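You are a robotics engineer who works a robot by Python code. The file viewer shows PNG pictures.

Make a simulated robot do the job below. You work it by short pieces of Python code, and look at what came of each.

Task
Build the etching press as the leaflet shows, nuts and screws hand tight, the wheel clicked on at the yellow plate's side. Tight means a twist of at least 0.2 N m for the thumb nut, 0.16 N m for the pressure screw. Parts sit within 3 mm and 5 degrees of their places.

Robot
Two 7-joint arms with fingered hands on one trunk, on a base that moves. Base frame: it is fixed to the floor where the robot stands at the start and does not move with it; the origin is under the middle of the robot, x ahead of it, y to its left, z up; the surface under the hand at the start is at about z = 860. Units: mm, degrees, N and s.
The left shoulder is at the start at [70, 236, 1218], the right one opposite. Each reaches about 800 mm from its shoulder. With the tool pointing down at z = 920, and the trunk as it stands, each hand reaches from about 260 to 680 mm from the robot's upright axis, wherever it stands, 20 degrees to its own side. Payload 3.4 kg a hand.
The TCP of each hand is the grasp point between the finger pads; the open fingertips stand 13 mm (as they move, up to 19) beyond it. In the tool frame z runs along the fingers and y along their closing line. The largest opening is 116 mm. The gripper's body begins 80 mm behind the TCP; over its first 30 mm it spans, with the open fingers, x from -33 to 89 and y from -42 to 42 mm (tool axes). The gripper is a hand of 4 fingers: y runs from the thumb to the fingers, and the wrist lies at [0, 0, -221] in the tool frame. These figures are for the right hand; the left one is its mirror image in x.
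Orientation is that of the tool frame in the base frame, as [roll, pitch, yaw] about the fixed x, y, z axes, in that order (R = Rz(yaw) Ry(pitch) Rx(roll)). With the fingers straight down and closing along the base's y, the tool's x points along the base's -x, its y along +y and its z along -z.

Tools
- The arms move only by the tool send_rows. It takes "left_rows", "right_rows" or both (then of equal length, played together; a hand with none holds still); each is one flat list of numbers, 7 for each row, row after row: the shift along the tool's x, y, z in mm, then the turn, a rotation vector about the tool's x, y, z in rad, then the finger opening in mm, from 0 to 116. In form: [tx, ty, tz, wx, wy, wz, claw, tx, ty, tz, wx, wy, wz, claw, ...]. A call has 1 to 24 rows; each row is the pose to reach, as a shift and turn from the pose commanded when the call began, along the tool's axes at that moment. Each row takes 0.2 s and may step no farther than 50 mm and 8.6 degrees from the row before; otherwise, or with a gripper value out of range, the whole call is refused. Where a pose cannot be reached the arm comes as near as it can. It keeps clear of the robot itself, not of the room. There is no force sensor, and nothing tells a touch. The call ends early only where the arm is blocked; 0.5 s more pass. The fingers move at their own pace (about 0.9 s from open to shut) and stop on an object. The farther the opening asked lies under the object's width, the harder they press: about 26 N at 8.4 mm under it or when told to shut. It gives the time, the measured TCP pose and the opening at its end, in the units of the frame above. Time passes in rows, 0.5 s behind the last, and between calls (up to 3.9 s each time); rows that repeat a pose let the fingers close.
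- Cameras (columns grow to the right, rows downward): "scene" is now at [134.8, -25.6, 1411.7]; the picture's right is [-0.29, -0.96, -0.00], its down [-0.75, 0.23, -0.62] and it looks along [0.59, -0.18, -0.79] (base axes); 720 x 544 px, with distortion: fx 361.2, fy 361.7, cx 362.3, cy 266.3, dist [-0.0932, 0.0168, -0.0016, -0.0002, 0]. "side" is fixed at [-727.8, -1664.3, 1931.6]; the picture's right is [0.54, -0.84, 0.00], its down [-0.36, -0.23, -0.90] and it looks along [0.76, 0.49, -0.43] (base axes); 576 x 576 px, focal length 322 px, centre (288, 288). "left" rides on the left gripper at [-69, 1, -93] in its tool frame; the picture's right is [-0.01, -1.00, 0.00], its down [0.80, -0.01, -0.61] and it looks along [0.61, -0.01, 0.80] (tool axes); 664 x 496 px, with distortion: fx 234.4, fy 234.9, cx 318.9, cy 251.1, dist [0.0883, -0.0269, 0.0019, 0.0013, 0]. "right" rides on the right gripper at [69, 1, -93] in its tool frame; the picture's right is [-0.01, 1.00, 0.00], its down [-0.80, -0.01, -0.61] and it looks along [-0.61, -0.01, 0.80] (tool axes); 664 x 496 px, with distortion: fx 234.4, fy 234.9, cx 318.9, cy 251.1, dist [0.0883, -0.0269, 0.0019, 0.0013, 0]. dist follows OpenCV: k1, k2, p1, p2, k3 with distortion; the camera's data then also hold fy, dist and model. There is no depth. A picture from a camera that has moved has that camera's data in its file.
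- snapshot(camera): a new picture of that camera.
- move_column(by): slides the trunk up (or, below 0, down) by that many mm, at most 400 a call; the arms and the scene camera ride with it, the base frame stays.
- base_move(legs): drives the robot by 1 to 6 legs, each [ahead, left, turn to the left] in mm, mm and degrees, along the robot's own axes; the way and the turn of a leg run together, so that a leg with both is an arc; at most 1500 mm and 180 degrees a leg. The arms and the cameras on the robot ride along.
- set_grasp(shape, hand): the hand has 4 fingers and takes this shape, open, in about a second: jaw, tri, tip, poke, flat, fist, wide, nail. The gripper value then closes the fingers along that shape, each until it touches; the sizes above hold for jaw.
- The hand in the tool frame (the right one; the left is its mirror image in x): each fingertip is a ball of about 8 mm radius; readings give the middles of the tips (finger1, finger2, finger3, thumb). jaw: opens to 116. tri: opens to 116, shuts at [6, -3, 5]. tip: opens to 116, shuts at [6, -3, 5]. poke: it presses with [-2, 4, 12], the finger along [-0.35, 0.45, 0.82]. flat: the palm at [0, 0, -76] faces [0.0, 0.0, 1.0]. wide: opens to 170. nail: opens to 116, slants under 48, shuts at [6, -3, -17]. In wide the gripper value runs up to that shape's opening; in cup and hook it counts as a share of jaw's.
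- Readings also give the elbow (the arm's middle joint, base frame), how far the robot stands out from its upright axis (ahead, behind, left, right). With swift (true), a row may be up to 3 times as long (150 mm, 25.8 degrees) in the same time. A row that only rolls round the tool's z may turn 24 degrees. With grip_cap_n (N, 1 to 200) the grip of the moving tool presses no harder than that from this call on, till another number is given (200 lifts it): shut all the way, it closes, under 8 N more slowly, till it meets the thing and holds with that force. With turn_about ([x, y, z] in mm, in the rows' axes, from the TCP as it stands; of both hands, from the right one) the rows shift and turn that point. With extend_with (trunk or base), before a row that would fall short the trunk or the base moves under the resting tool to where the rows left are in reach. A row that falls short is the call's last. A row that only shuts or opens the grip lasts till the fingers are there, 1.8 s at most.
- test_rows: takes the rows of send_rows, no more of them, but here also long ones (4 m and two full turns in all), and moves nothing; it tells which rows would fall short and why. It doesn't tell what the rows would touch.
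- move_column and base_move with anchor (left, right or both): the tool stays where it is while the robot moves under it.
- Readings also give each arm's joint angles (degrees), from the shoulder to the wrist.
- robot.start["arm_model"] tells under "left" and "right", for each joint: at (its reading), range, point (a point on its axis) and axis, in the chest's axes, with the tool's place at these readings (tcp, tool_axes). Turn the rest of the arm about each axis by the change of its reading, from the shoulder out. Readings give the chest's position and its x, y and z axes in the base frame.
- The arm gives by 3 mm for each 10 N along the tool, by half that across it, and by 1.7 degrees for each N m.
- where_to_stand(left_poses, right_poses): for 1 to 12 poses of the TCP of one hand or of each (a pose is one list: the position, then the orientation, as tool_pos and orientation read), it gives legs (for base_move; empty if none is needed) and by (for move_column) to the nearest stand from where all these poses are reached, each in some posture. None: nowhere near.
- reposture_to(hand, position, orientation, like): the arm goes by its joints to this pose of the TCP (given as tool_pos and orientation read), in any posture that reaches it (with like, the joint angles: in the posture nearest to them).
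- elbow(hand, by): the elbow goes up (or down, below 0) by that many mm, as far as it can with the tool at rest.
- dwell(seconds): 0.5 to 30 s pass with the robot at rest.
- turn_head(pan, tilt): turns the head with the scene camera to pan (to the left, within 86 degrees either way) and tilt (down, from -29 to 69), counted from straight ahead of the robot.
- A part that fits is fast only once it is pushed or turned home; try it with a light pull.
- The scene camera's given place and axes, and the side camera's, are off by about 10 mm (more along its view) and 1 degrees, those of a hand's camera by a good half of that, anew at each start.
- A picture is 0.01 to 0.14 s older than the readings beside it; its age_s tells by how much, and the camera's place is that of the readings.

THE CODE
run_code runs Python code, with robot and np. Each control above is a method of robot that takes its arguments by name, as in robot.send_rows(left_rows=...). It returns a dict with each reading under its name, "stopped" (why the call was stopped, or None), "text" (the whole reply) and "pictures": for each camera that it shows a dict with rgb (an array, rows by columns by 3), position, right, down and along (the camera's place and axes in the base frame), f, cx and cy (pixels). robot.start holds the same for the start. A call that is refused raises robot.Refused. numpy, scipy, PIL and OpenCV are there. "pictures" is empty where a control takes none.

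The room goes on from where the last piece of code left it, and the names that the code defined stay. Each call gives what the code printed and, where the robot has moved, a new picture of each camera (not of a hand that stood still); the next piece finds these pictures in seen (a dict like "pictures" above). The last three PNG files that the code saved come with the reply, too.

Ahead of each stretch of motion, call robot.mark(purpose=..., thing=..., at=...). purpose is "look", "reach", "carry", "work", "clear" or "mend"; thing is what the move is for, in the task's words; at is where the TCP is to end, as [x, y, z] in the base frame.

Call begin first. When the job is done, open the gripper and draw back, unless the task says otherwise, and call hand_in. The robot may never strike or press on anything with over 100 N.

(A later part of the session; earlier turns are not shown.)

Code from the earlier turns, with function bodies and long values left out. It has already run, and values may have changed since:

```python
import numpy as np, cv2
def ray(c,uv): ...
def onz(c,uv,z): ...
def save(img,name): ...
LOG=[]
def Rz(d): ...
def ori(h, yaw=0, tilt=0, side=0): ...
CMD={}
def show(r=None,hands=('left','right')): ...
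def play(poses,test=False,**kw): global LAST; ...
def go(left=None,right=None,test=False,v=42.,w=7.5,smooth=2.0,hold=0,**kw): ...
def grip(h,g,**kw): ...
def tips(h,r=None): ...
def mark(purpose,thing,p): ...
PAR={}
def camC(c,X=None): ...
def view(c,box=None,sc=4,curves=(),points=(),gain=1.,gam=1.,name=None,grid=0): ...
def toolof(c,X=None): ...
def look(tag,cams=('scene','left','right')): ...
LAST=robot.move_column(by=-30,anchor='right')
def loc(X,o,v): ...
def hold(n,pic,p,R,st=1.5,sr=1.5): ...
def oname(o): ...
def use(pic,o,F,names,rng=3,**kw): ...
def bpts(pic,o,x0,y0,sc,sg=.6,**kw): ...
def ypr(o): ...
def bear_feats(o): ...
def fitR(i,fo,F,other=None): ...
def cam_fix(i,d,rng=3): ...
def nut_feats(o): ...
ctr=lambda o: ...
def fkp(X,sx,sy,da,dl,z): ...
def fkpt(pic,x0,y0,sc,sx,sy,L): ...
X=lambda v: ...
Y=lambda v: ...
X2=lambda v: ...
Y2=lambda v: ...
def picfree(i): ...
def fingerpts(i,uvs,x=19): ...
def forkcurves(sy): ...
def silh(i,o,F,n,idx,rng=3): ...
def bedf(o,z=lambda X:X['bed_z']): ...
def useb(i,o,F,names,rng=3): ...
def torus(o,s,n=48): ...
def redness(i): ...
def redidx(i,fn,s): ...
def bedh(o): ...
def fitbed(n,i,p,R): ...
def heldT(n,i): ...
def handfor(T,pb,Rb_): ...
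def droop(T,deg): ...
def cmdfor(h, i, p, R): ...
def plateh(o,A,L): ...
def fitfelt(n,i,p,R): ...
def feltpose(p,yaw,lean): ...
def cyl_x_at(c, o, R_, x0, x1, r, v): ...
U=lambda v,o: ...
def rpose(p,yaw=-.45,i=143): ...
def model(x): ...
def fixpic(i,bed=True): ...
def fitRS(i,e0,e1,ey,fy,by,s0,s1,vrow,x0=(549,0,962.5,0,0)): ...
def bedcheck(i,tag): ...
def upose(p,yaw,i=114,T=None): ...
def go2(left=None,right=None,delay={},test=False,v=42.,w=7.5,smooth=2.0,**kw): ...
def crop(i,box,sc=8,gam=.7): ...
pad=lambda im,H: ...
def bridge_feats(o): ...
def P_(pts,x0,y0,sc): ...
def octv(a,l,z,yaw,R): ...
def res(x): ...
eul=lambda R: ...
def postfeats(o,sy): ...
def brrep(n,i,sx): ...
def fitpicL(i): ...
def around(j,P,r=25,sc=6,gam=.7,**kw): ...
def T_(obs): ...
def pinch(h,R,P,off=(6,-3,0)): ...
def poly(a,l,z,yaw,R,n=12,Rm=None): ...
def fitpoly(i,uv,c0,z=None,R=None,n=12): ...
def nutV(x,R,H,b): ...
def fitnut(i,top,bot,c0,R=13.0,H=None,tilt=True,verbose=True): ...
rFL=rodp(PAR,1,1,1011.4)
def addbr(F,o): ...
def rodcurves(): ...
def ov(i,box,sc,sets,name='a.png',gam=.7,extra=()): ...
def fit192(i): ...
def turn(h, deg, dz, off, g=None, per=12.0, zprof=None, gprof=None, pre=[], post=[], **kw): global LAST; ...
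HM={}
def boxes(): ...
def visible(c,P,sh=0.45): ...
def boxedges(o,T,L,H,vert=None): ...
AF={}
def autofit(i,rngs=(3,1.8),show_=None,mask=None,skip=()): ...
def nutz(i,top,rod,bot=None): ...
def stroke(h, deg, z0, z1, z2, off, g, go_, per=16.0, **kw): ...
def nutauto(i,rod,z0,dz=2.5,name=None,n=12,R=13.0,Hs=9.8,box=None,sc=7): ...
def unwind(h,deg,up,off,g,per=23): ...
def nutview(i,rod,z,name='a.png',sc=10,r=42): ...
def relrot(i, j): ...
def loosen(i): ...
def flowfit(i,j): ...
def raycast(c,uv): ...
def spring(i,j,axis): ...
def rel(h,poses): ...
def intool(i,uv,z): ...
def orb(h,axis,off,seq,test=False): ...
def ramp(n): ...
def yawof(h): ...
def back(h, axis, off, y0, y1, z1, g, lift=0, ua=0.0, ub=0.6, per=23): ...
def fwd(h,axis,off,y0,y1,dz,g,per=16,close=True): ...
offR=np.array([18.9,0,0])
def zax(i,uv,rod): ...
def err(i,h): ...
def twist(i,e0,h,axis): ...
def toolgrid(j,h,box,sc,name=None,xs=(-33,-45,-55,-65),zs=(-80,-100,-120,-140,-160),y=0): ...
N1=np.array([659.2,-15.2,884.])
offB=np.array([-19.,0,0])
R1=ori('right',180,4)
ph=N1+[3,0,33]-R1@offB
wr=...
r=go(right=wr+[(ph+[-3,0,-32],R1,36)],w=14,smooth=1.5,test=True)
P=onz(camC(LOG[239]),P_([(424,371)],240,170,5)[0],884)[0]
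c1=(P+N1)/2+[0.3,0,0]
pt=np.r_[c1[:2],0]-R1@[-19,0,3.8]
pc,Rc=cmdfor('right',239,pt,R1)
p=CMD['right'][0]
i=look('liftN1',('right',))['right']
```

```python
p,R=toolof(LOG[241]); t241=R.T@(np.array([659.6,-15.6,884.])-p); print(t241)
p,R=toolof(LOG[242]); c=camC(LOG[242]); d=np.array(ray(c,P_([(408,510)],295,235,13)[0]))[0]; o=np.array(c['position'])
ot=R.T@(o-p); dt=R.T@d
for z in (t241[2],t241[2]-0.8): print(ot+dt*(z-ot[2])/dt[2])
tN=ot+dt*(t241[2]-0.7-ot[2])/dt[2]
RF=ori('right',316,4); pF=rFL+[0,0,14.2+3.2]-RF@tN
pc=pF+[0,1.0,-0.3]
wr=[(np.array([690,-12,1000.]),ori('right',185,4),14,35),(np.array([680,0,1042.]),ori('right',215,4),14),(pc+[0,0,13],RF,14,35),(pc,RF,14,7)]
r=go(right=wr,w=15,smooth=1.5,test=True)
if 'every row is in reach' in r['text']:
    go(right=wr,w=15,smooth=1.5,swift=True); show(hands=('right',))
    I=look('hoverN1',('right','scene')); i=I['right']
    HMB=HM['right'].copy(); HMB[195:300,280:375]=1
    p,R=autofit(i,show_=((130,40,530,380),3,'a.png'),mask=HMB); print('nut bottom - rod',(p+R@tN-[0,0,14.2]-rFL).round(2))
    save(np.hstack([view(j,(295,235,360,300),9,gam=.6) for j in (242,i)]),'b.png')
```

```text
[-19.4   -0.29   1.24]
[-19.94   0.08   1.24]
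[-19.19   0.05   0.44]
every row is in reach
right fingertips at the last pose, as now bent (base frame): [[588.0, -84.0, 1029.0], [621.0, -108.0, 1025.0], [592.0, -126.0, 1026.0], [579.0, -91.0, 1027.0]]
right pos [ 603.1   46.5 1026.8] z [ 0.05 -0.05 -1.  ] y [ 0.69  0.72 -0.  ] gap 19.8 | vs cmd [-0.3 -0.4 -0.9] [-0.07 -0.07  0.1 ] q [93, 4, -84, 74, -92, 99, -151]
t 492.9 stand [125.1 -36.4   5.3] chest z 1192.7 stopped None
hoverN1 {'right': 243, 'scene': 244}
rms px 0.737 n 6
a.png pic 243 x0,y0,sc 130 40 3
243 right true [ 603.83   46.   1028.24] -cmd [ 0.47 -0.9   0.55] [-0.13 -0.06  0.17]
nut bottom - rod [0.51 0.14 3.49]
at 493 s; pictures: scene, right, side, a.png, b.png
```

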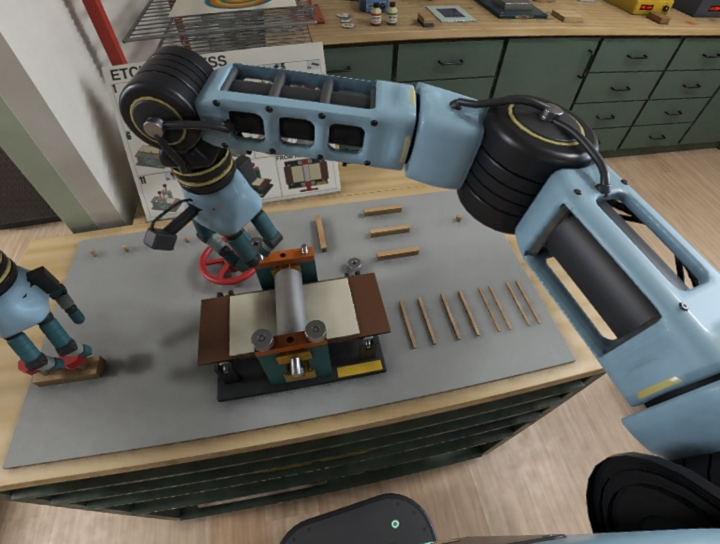

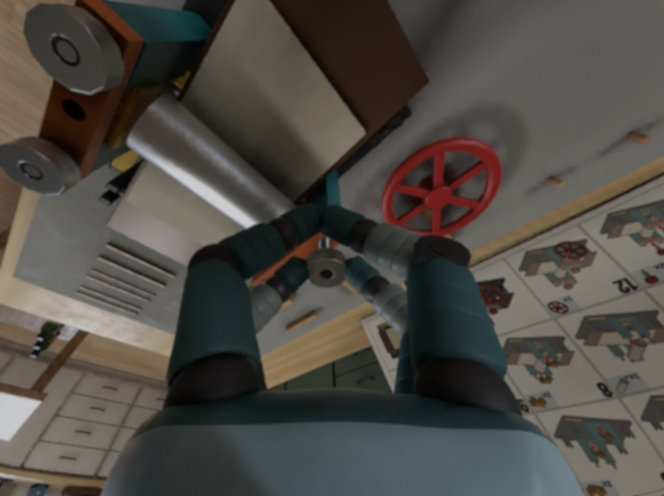

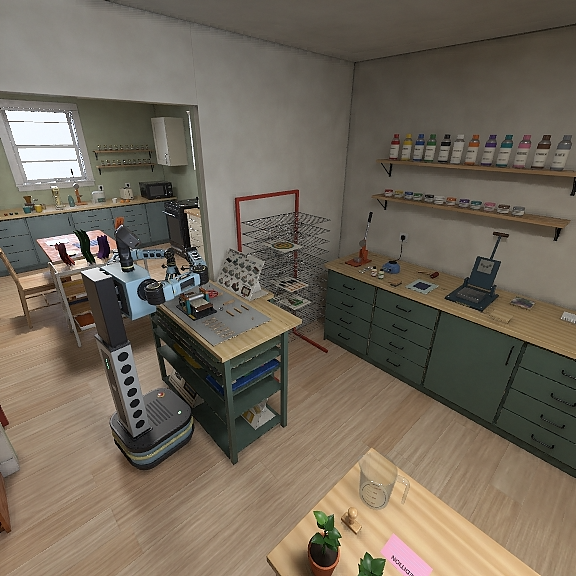

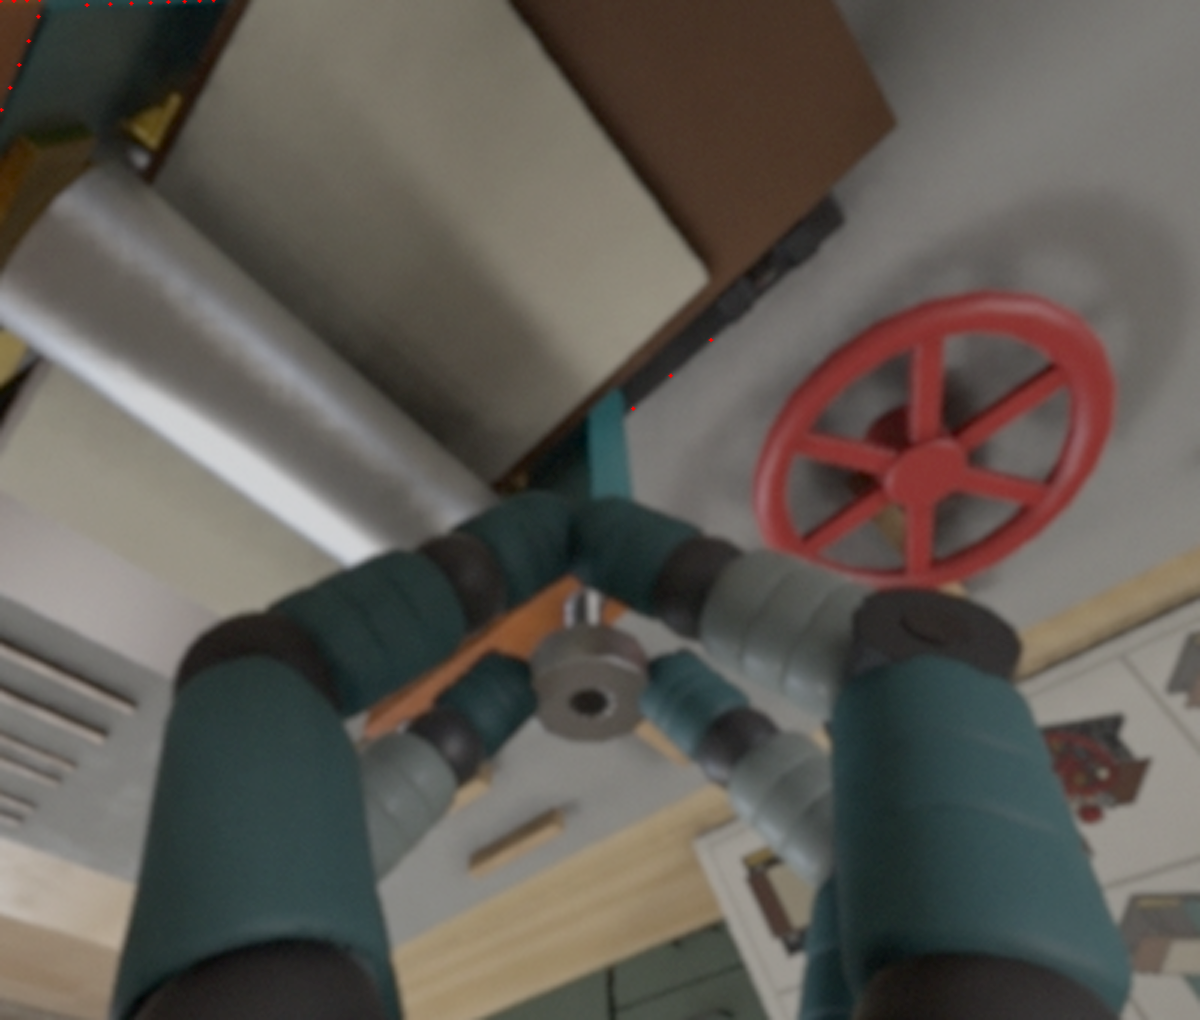

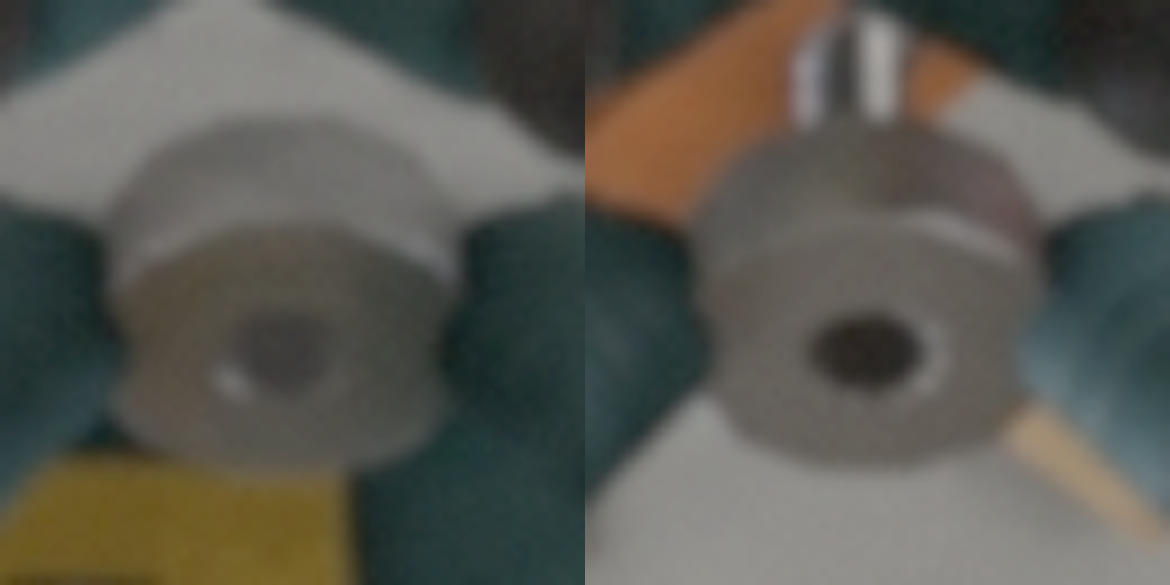

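```python
def nutover(i,top,rod,box,sc,name='a.png'):
    c=camC(LOG[i]); t=np.linspace(0,2*np.pi,37); C_=np.c_[np.cos(t),np.sin(t),0*t]
    cv=[top+12.8*C_,top+4.05*C_,top-[0,0,9.8]+12.8*C_,rod+3.6*C_,rod-[0,0,14]+3.9*C_]
    cv+=[AF[n](PAR,c) for n in AF if n.startswith('BF#') and n[-1]=='t']+[AF[n](PAR,c) for n in ('fF#v11','fF#v-11','fF#v1-1','fF#v-1-1')]
    save(np.hstack([view(i,box,sc,gam=.6,curves=cv),view(i,box,sc,gam=.6)]),name)
p,R=toolof(LOG[243]); nutover(243,p+R@tN,rFL,(275,160,375,300),7)
```

```text
at 493 s; pictures: a.png
```

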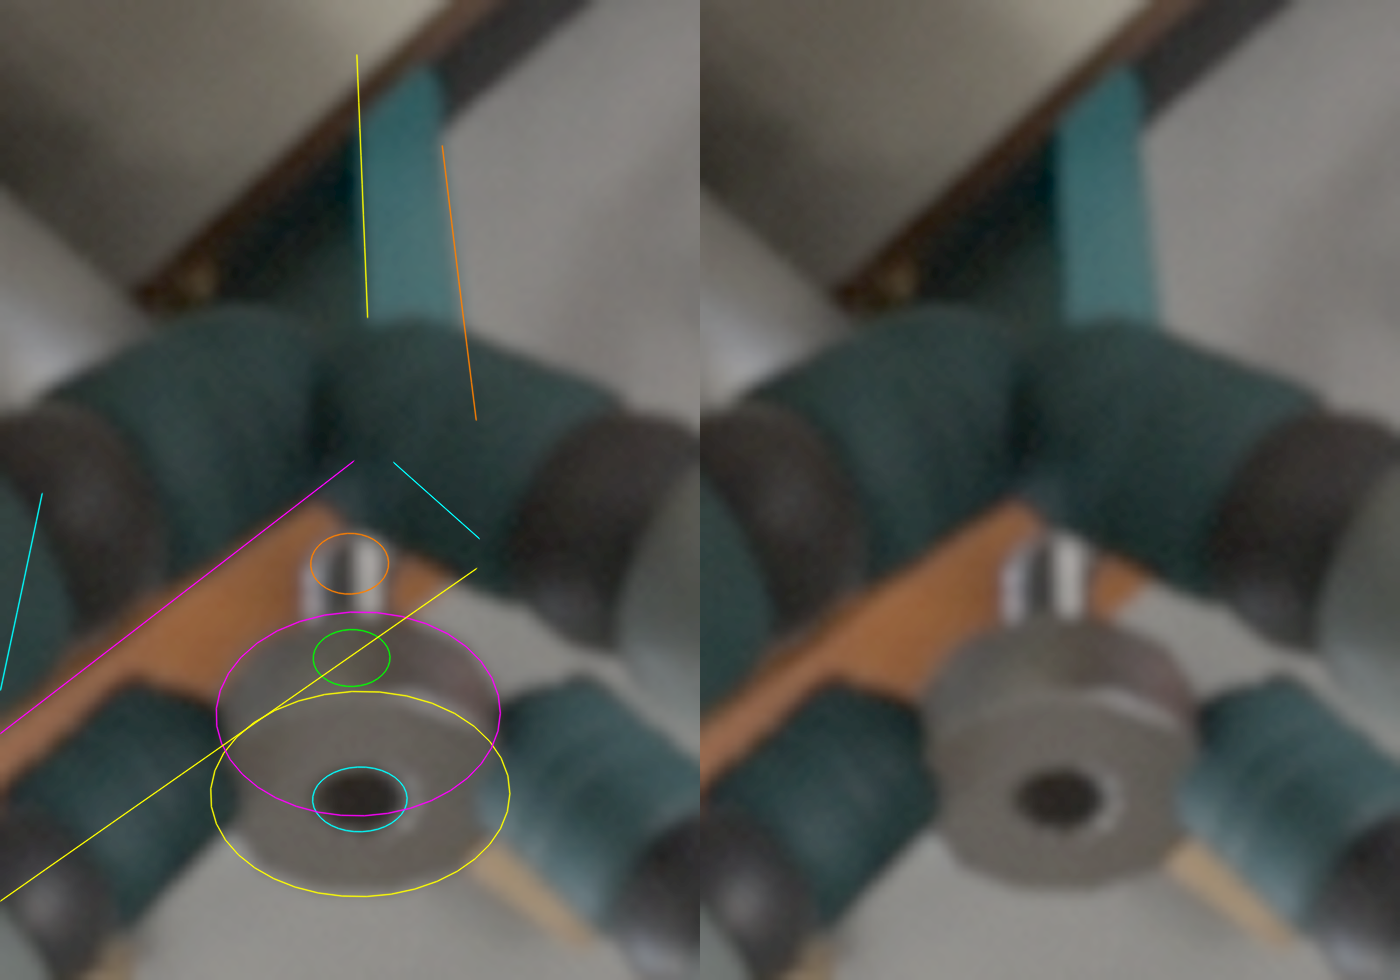

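```python
pc=CMD['right'][0]+[-0.85,-0.5,0]; Rc=CMD['right'][1]
mark('carry','thumb nut',[pc[0],pc[1],1015])
go(right=[(pc+[0,0,-1.5],Rc,14,1.5),(pc+[0,0,-7.0],Rc,14,3)],smooth=0.5); show(hands=('right',))
i=look('setN1',('right',))['right']; p,R=autofit(i,mask=HMB); print('nut bottom - rod',(p+R@tN-[0,0,14.2]-rFL).round(2))
nutover(i,p+R@tN,rFL,(275,200,375,300),7)
```

```text
right pos [ 602.5   46.3 1020.5] z [ 0.05 -0.05 -1.  ] y [ 0.69  0.72 -0.  ] gap 19.8 | vs cmd [-0.  -0.1 -0.2] [-0.07 -0.07  0.1 ] q [93, 5, -84, 75, -92, 98, -150]
t 494.0 stand [125.1 -36.4   5.3] chest z 1192.7 stopped None
setN1 {'right': 245}
rms px 0.67 n 6
245 right true [ 603.42   45.39 1022.18] -cmd [ 0.9  -1.01  1.49] [-0.2  -0.09  0.15]
nut bottom - rod [ 0.09 -0.47 -2.54]
at 494 s; pictures: scene, right, side, a.png
```

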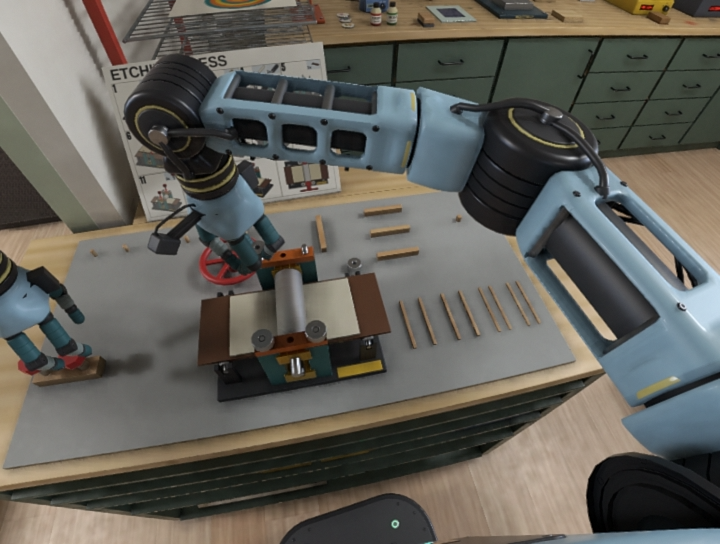

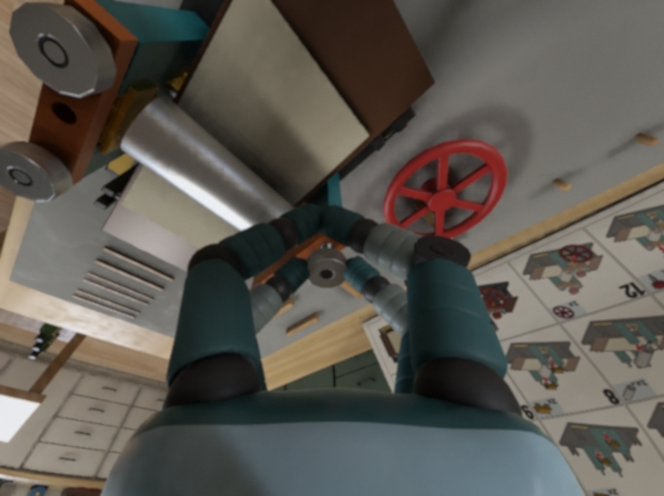

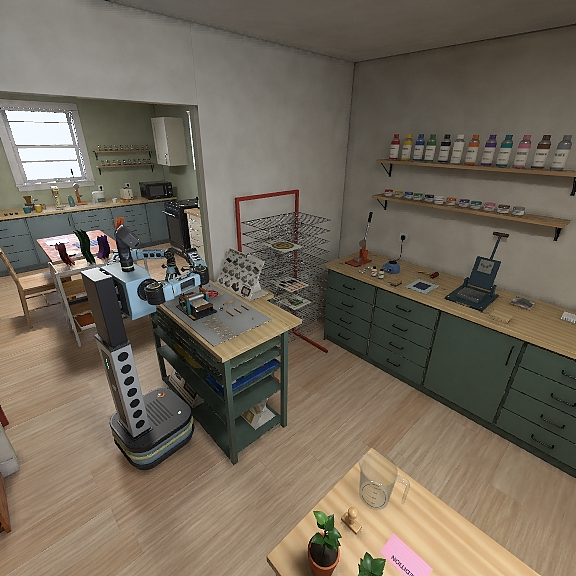

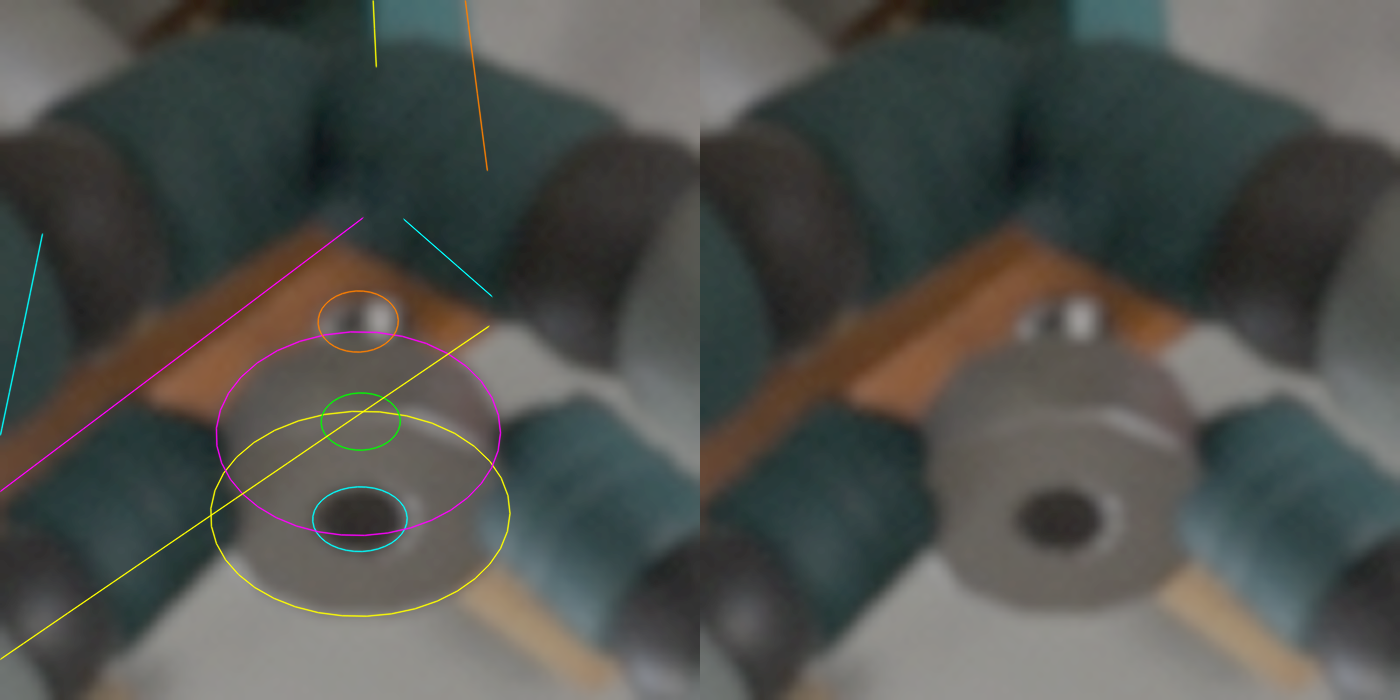

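```python
p=CMD['right'][0]+[0,0.2,-7.6]
go(right=[(p,Rc,14,4)],smooth=0.5); show(hands=('right',))
i=look('startN1',('right',))['right']; pt,R=autofit(i,mask=HMB); zt=(pt+R@tN)[2]; print('nut top z',zt, (pt+R@tN-rFL).round(2))
def fwdT(h,t,y0,y1,dz,g,tilt,per=15):
    p,R,_=CMD[h]; c=p+R@t; n=int(np.ceil((y0-y1)/per))+1; poses=[]
    for u in ramp(n):
        R=ori(h,y0+(y1-y0)*u,tilt); poses.append((c-[0,0,dz*u]-R@t,R,g))
    return play({h:poses},swift=True)
if zt<1017.0:
    mark('work','thumb nut',rFL+[0,0,3]+Rz(181)@[19,0,0])
    fwdT('right',tN,316,1,1.1,14,4); show(hands=('right',)); print(LAST['right_fingertips'])
    i=look('turnN1a',('right',))['right']; pt,R=autofit(i,mask=HMB); print((pt+R@tN-rFL).round(2))
save(np.hstack([view(j,(285,225,365,305),8,gam=.6) for j in (i-1,i)]),'b.png')
```

```text
right pos [ 603.6   46.  1014.1] z [ 0.05 -0.05 -1.  ] y [0.69 0.72 0.  ] gap 19.8 | vs cmd [ 1.1 -0.6  1. ] [ 0.   -0.14  0.11] q [92, 5, -85, 75, -93, 98, -150]
t 494.8 stand [125.1 -36.4   5.3] chest z 1192.7 stopped None
startN1 {'right': 246}
rms px 0.587 n 6
246 right true [ 603.67   45.27 1014.37] -cmd [ 1.16 -1.33  1.28] [-0.07 -0.12  0.18]
nut top z 1015.2211969300147 [ 0.35 -0.58  3.82]
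right pos [ 597.9   33.4 1011.8] z [ 0.07 -0.   -1.  ] y [-0.02  1.   -0.  ] gap 19.7 | vs cmd [ 0.7  0.6 -0.2] [-0.2  -0.2   0.09] q [88, 10, -80, 84, -97, 98, 167]
t 499.8 stand [125.1 -36.4   5.3] chest z 1194.2 stopped None
[[19.0, 1.8, -2.4], [-18.7, 16.2, 4.0], [-18.6, -16.9, 2.4], [18.1, -9.4, 0.3]]
turnN1a {'right': 247}
rms px 0.128 n 6
247 right true [ 597.5    32.33 1012.05] -cmd [ 0.35 -0.53  0.06] [-0.23 -0.24  0.02]
[-0.5   0.18  1.54]
at 500 s; pictures: scene, right, side, b.png
```

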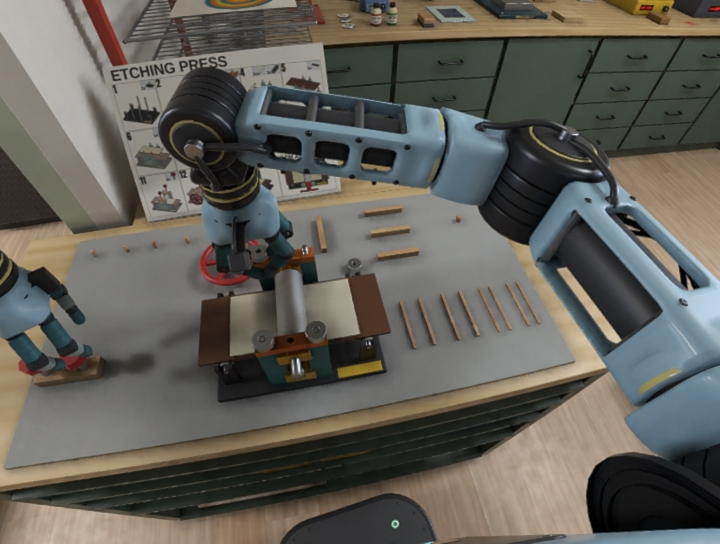

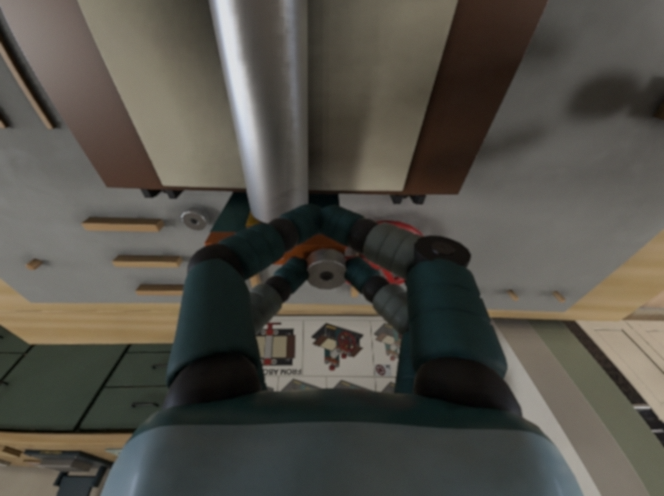

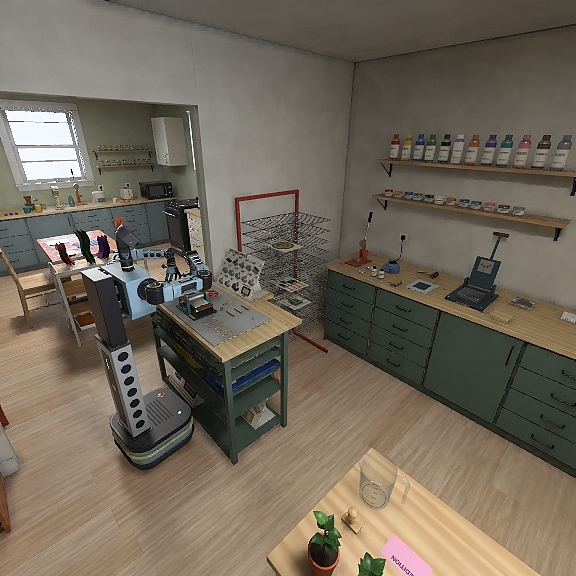

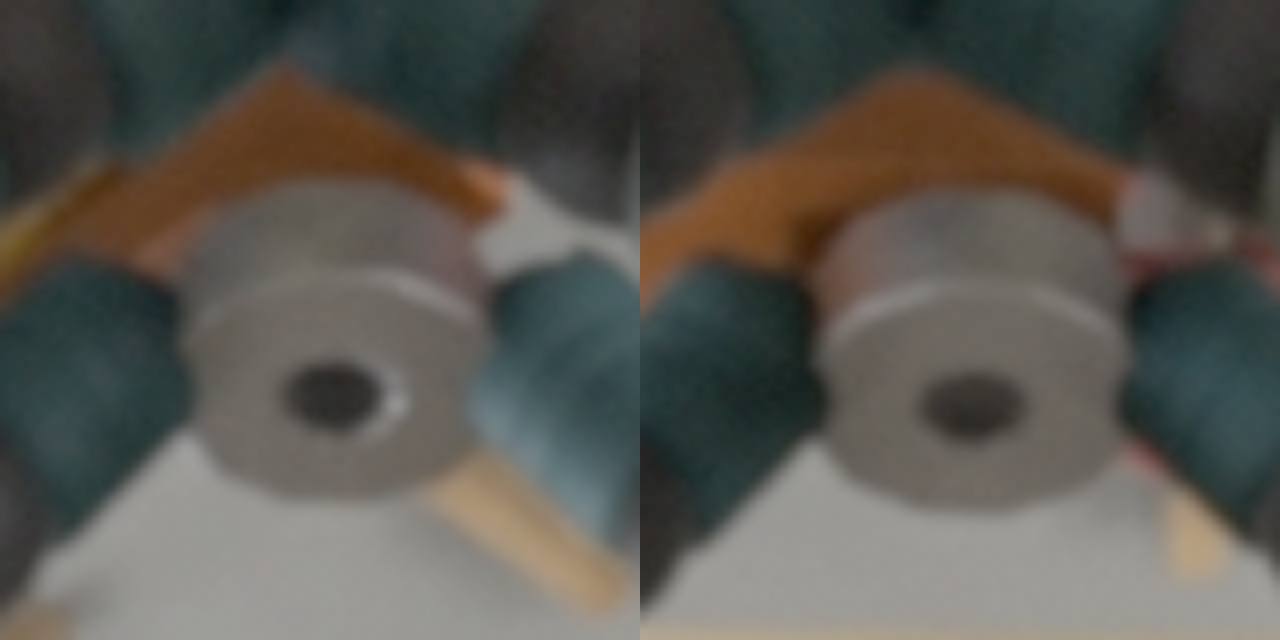

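```python
ax=rFL[:2]-np.array([0.4,-0.8])
p,R,_=CMD['right']; poses=[(p,R,35),(p+[0,0,18],R,35)]
n=15
for u in ramp(n):
    y=1+307*u; Rr=ori('right',y,4*max(0,1-3*u)); off=-19+37.9*min(1,u/0.6)
    z=1012.4+17.5*np.clip((0.98-u)/0.25,0,1)
    poses.append((np.r_[ax,z]-Rr@[off,0,0],Rr,35))
mark('work','thumb nut',poses[-1][0])
r=play({'right':poses},test=True)
if 'every row is in reach' in r['text']:
    play({'right':poses},swift=True); show(hands=('right',))
    i=look('backN1',('right',))['right']; pt,R=autofit(i); print('rod in tool',(R.T@(rFL-pt)).round(2))
    view(i,(250,150,410,300),5,name='a.png',gam=.7)
```

```text
every row is in reach
right fingertips at the last pose, as now bent (base frame): [[608.0, -117.0, 1015.0], [637.0, -145.0, 1009.0], [606.0, -159.0, 1010.0], [598.0, -122.0, 1013.0]]
right pos [ 628.    17.7 1012.1] z [-0. -0. -1.] y [ 0.79  0.62 -0.  ] gap 34.6 | vs cmd [-0.5 -0.7 -0.3] [-0.06  0.08  0.1 ] q [90, 9, -83, 73, -92, 97, -149]
t 504.5 stand [125.1 -36.4   5.3] chest z 1195.3 stopped None
backN1 {'right': 248}
rms px 0.339 n 6
248 right true [ 629.04   17.24 1011.95] -cmd [ 0.53 -1.21 -0.45] [-0.07  0.1   0.06]
rod in tool [19.31  0.17  0.55]
a.png pic 248 x0,y0,sc 250 150 5
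at 504 s; pictures: scene, right, side, a.png
```

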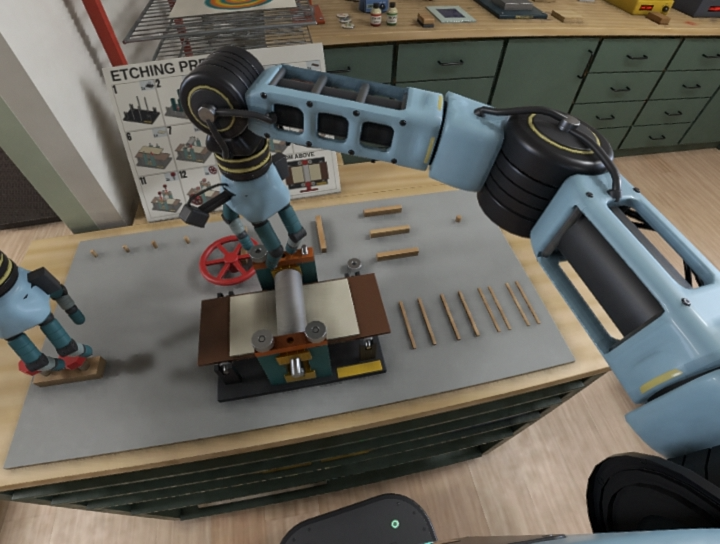

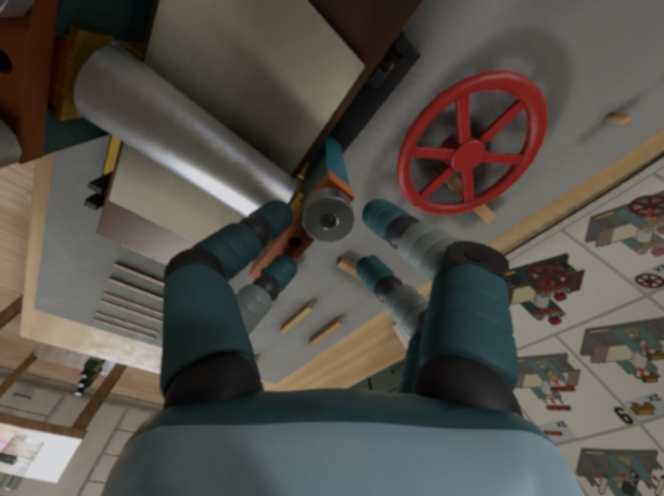

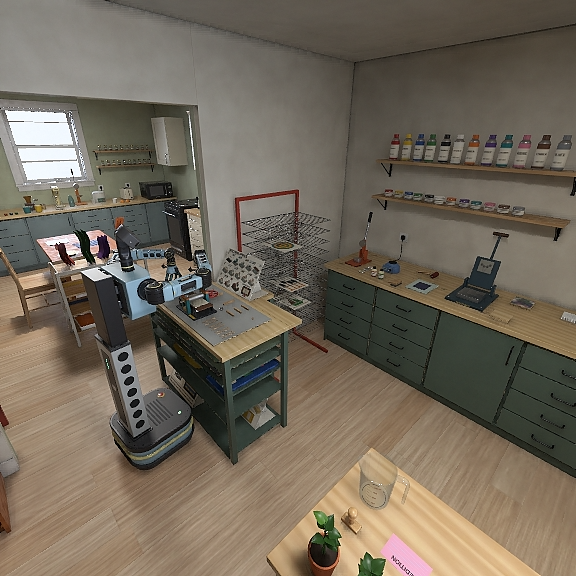

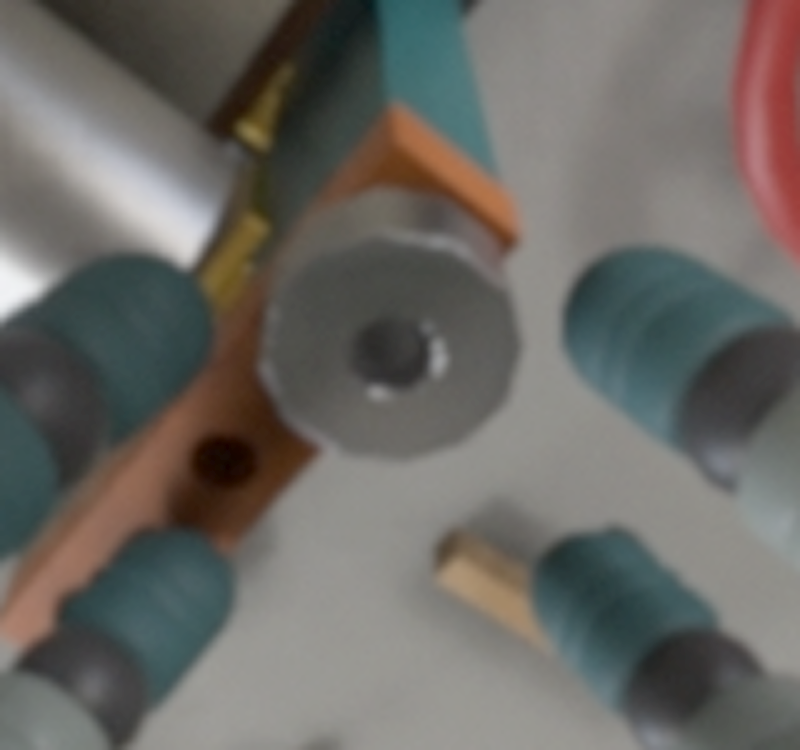

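```python
show()
print(ax, offR, CMD['right'][0], CMD['right'][2], yawof('right'))
ids=look('s',['right','scene']); print(ids)
view(LOG[ids['right']],(170,100,500,400),3,name='a.png')
```

```text
left pos [556.6 314.4 961.3] z [ 0. -0. -1.] y [-0.93 -0.38 -0.  ] gap 43.4 | vs cmd [-1.2  1.1  2. ] [-0.02 -0.22 -0.1 ] q [88, 66, -90, 105, -91, 88, 56]
right pos [ 628.    17.7 1012.1] z [-0. -0. -1.] y [ 0.79  0.62 -0.  ] gap 34.6 | vs cmd [-0.5 -0.7 -0.3] [-0.06  0.08  0.1 ] q [90, 9, -83, 73, -92, 97, -149]
t 504.5 stand [125.1 -36.4   5.3] chest z 1195.3 stopped None
[616.87  33.35] [18.9  0.   0. ] [ 628.5    18.46 1012.4 ] 35 -51.99999999999999
s {'right': 249, 'scene': 250}
{'right': 249, 'scene': 250}
a.png pic 249 x0,y0,sc 170 100 3
at 504 s; pictures: a.png
```

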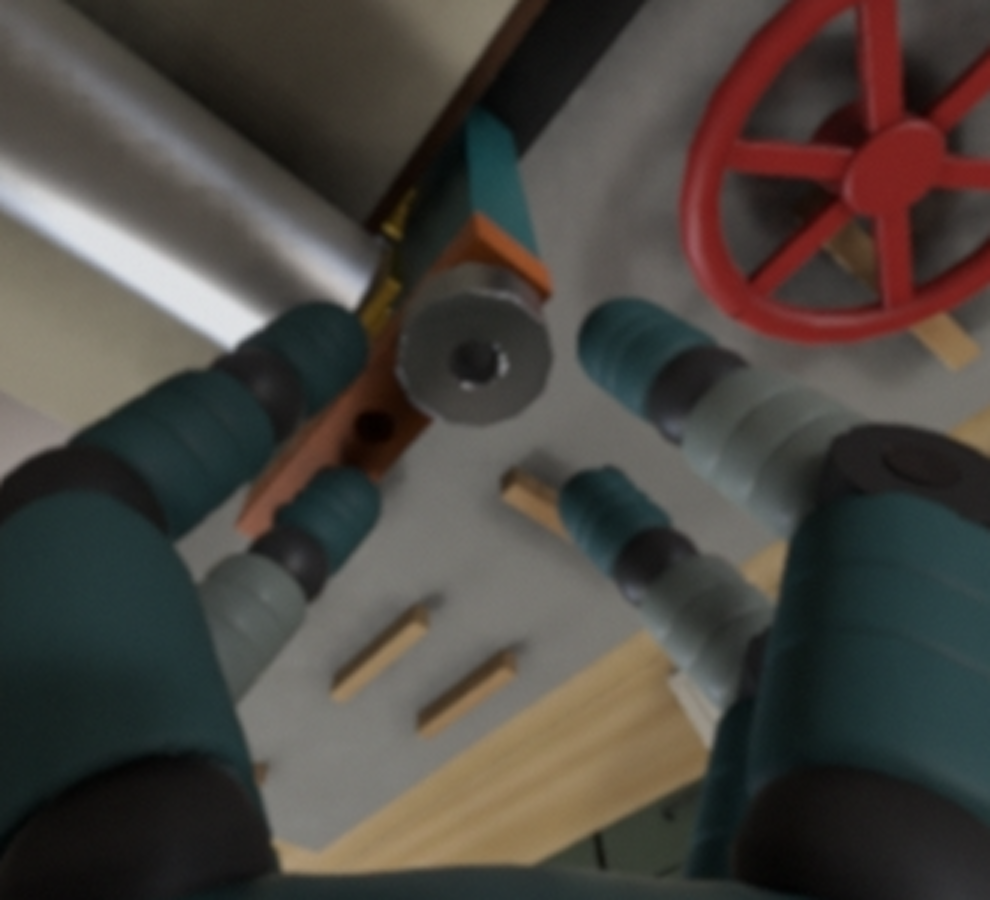

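```python
mark('work','thumb nut',[*ax,1011.4])
fwd('right',ax,offR,308,-7,1.0,14)
show(hands=['right'])
ids=look('s',['right']); i1=ids['right']
back('right',ax,offR,-7,308,1011.4,35)
show(hands=['right'])
ids=look('s',['right']); i2=ids['right']
view(LOG[i1],(230,130,430,330),4,name='a.png')
view(LOG[i2],(230,130,430,330),4,name='b.png')
```

```text
right pos [ 636.2   30.  1011.2] z [ 0.01 -0.   -1.  ] y [ 0.12  0.99 -0.  ] gap 17.9 | vs cmd [ 0.6 -1.  -0.2] [-0.14 -0.29  0.1 ] q [87, 6, -78, 69, -98, 100, 164]
t 511.0 stand [125.1 -36.4   5.3] chest z 1195.5 stopped None
s {'right': 251}
right pos [ 629.2   17.1 1012.2] z [ 0. -0. -1.] y [0.79 0.61 0.  ] gap 35.4 | vs cmd [ 0.7 -1.3  0.8] [-0.24 -0.18 -0.1 ] q [90, 10, -84, 74, -92, 96, -149]
t 515.7 stand [125.1 -36.4   5.3] chest z 1196.9 stopped None
s {'right': 252}
a.png pic 251 x0,y0,sc 230 130 4
b.png pic 252 x0,y0,sc 230 130 4
at 516 s; pictures: scene, side, a.png, b.png
```

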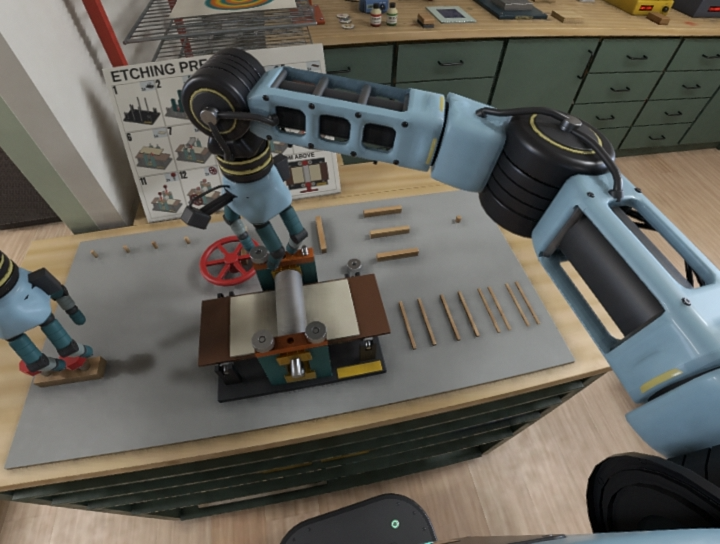

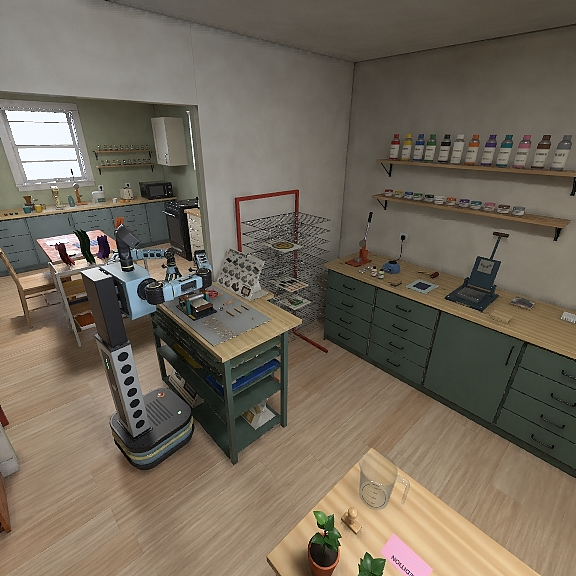

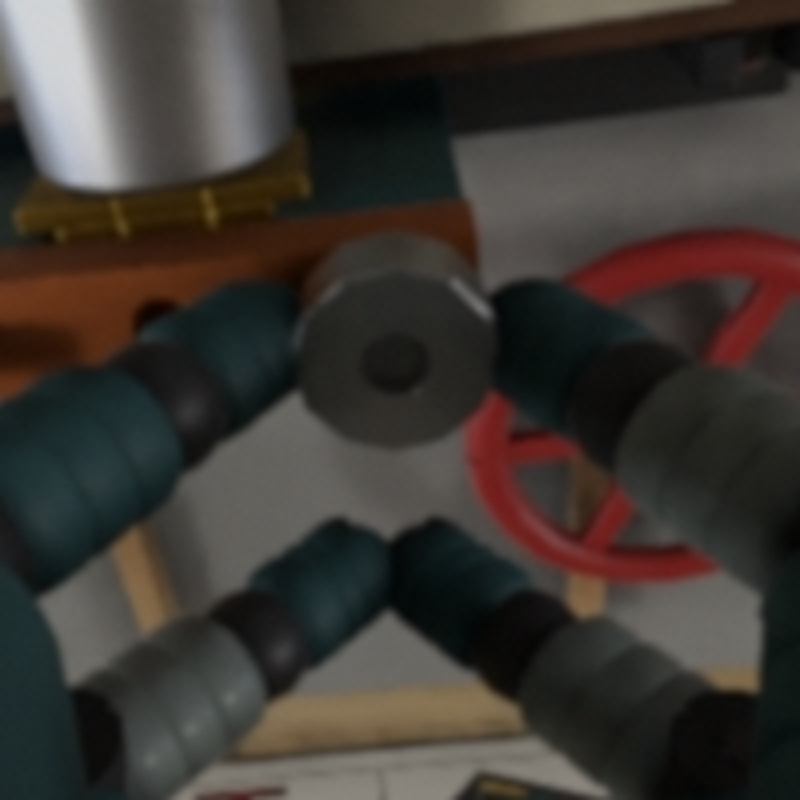

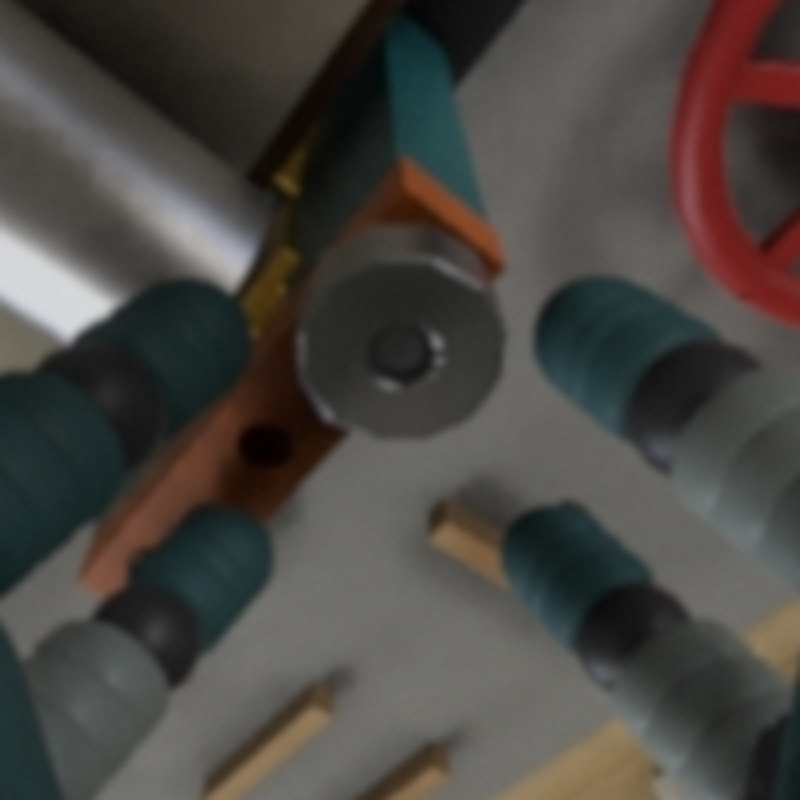

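```python
fwd('right',ax,offR,308,-7,1.0,14)
show(hands=['right'])
ids=look('s',['right']); i1=ids['right']
back('right',ax,offR,-7,308,1010.4,35)
show(hands=['right'])
ids=look('s',['right']); i2=ids['right']
view(LOG[i1],(230,130,430,330),4,name='a.png')
view(LOG[i2],(230,130,430,330),4,name='b.png')
print(autofit(i2)[0])
```

```text
right pos [ 636.    29.2 1011.4] z [ 0. -0. -1.] y [ 0.12  0.99 -0.  ] gap 16.4 | vs cmd [ 0.4 -1.8  1. ] [-0.21 -0.07 -0.1 ] q [87, 6, -78, 68, -98, 100, 164]
t 521.3 stand [125.  -36.4   5.3] chest z 1194.5 stopped None
s {'right': 253}
right pos [ 626.7   17.8 1011.2] z [ 0.  0. -1.] y [0.79 0.62 0.  ] gap 35.2 | vs cmd [-1.8 -0.6  0.8] [ 0.06 -0.08  0.1 ] q [90, 10, -84, 74, -92, 96, -149]
t 525.8 stand [125.1 -36.4   5.3] chest z 1194.5 stopped None
s {'right': 254}
a.png pic 253 x0,y0,sc 230 130 4
b.png pic 254 x0,y0,sc 230 130 4
rms px 0.37 n 6
254 right true [ 628.54   16.46 1010.33] -cmd [ 0.04 -1.99 -0.07] [-0.01 -0.16  0.08]
[ 628.54   16.46 1010.33]
at 526 s; pictures: scene, side, a.png, b.png
```

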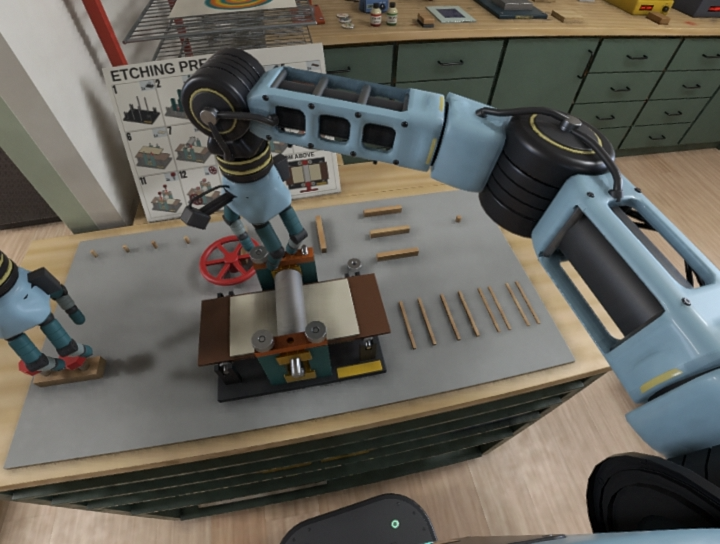

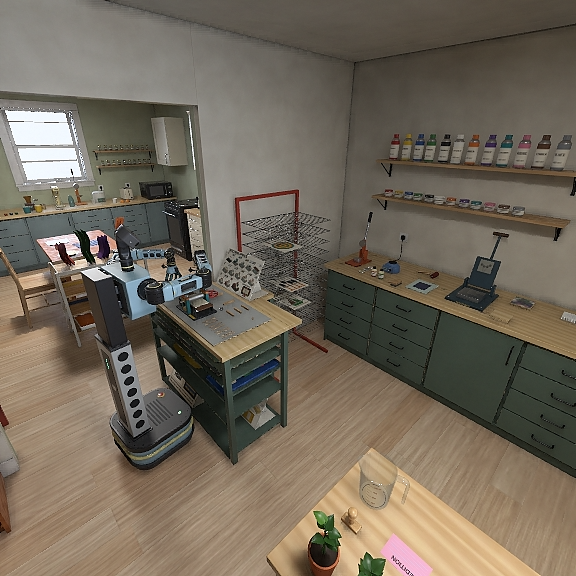

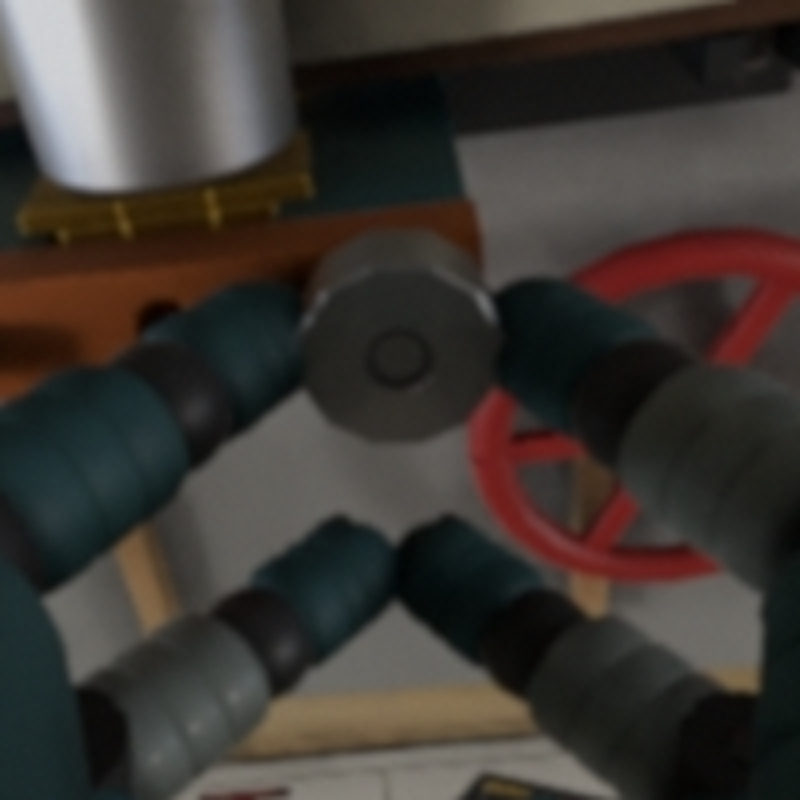

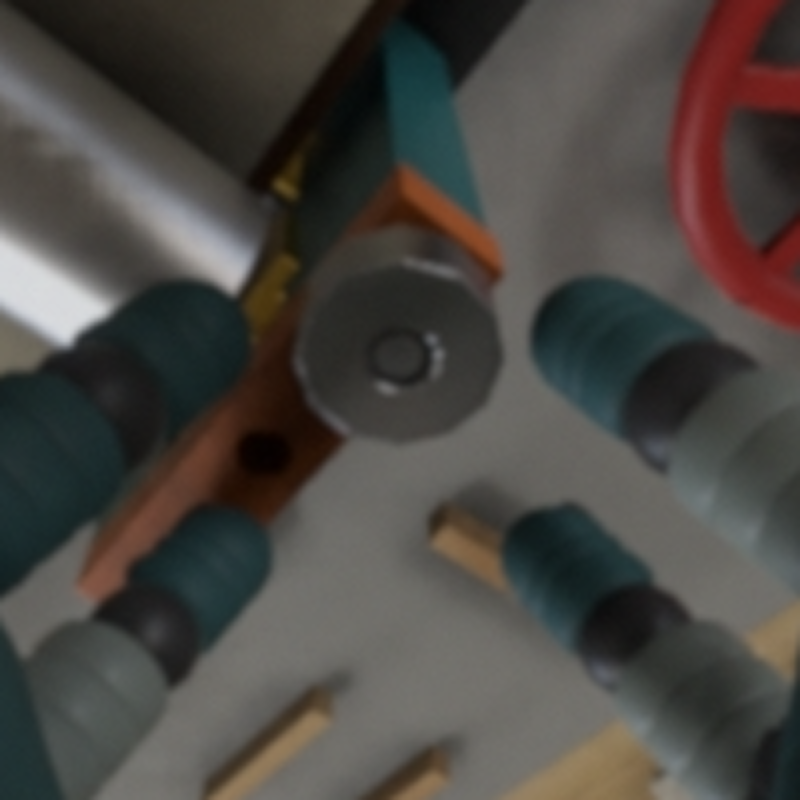

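```python
iO=i2; e0=err(iO,'right'); print(e0)
fwd('right',ax,offR,308,128,0.2,0)
show(hands=['right'])
ids=look('s',['right']); i1=ids['right']
loosen(i1); autofit(i1,show_=((120,60,560,420),2,'b.png'))
print(twist(i1,e0,'right',ax))
view(LOG[i1],(230,130,430,330),4,name='a.png')
```

```text
[ 0.04 -1.99 -0.07  0.08]
right pos [ 605.2   48.1 1009.8] z [-0. -0. -1.] y [-0.79 -0.62  0.  ] gap 13.8 | vs cmd [-0.  -0.1 -0.4] [-0.14  0.02  0.2 ] q [89, 6, -82, 74, -93, 98, 35]
t 529.8 stand [125.1 -36.4   5.3] chest z 1193.0 stopped None
s {'right': 255}
rms px 0.804 n 6
b.png pic 255 x0,y0,sc 120 60 2
255 right true [ 606.66   47.04 1009.64] -cmd [ 1.43 -1.21 -0.56] [0.33 0.45 0.24]
Traceback (most recent call last):
  File "code290", line 6, in <module>
    print(twist(i1,e0,'right',ax))
          ~~~~~^^^^^^^^^^^^^^^^^^
  File "code276", line 9, in twist
    e=err(i,h)-e0; F=e[:2]*10/1.5; r=(np.array(axis)-toolof(LOG[i])[0])[:2]/1000; M=e[3]/1.7
                                      ~~~~~~~~~~~~~~^~~~~~~~~~~~~~~~~~
ValueError: operands could not be broadcast together with shapes (2,) (3,)
at 530 s; pictures: scene, right, side, b.png
```

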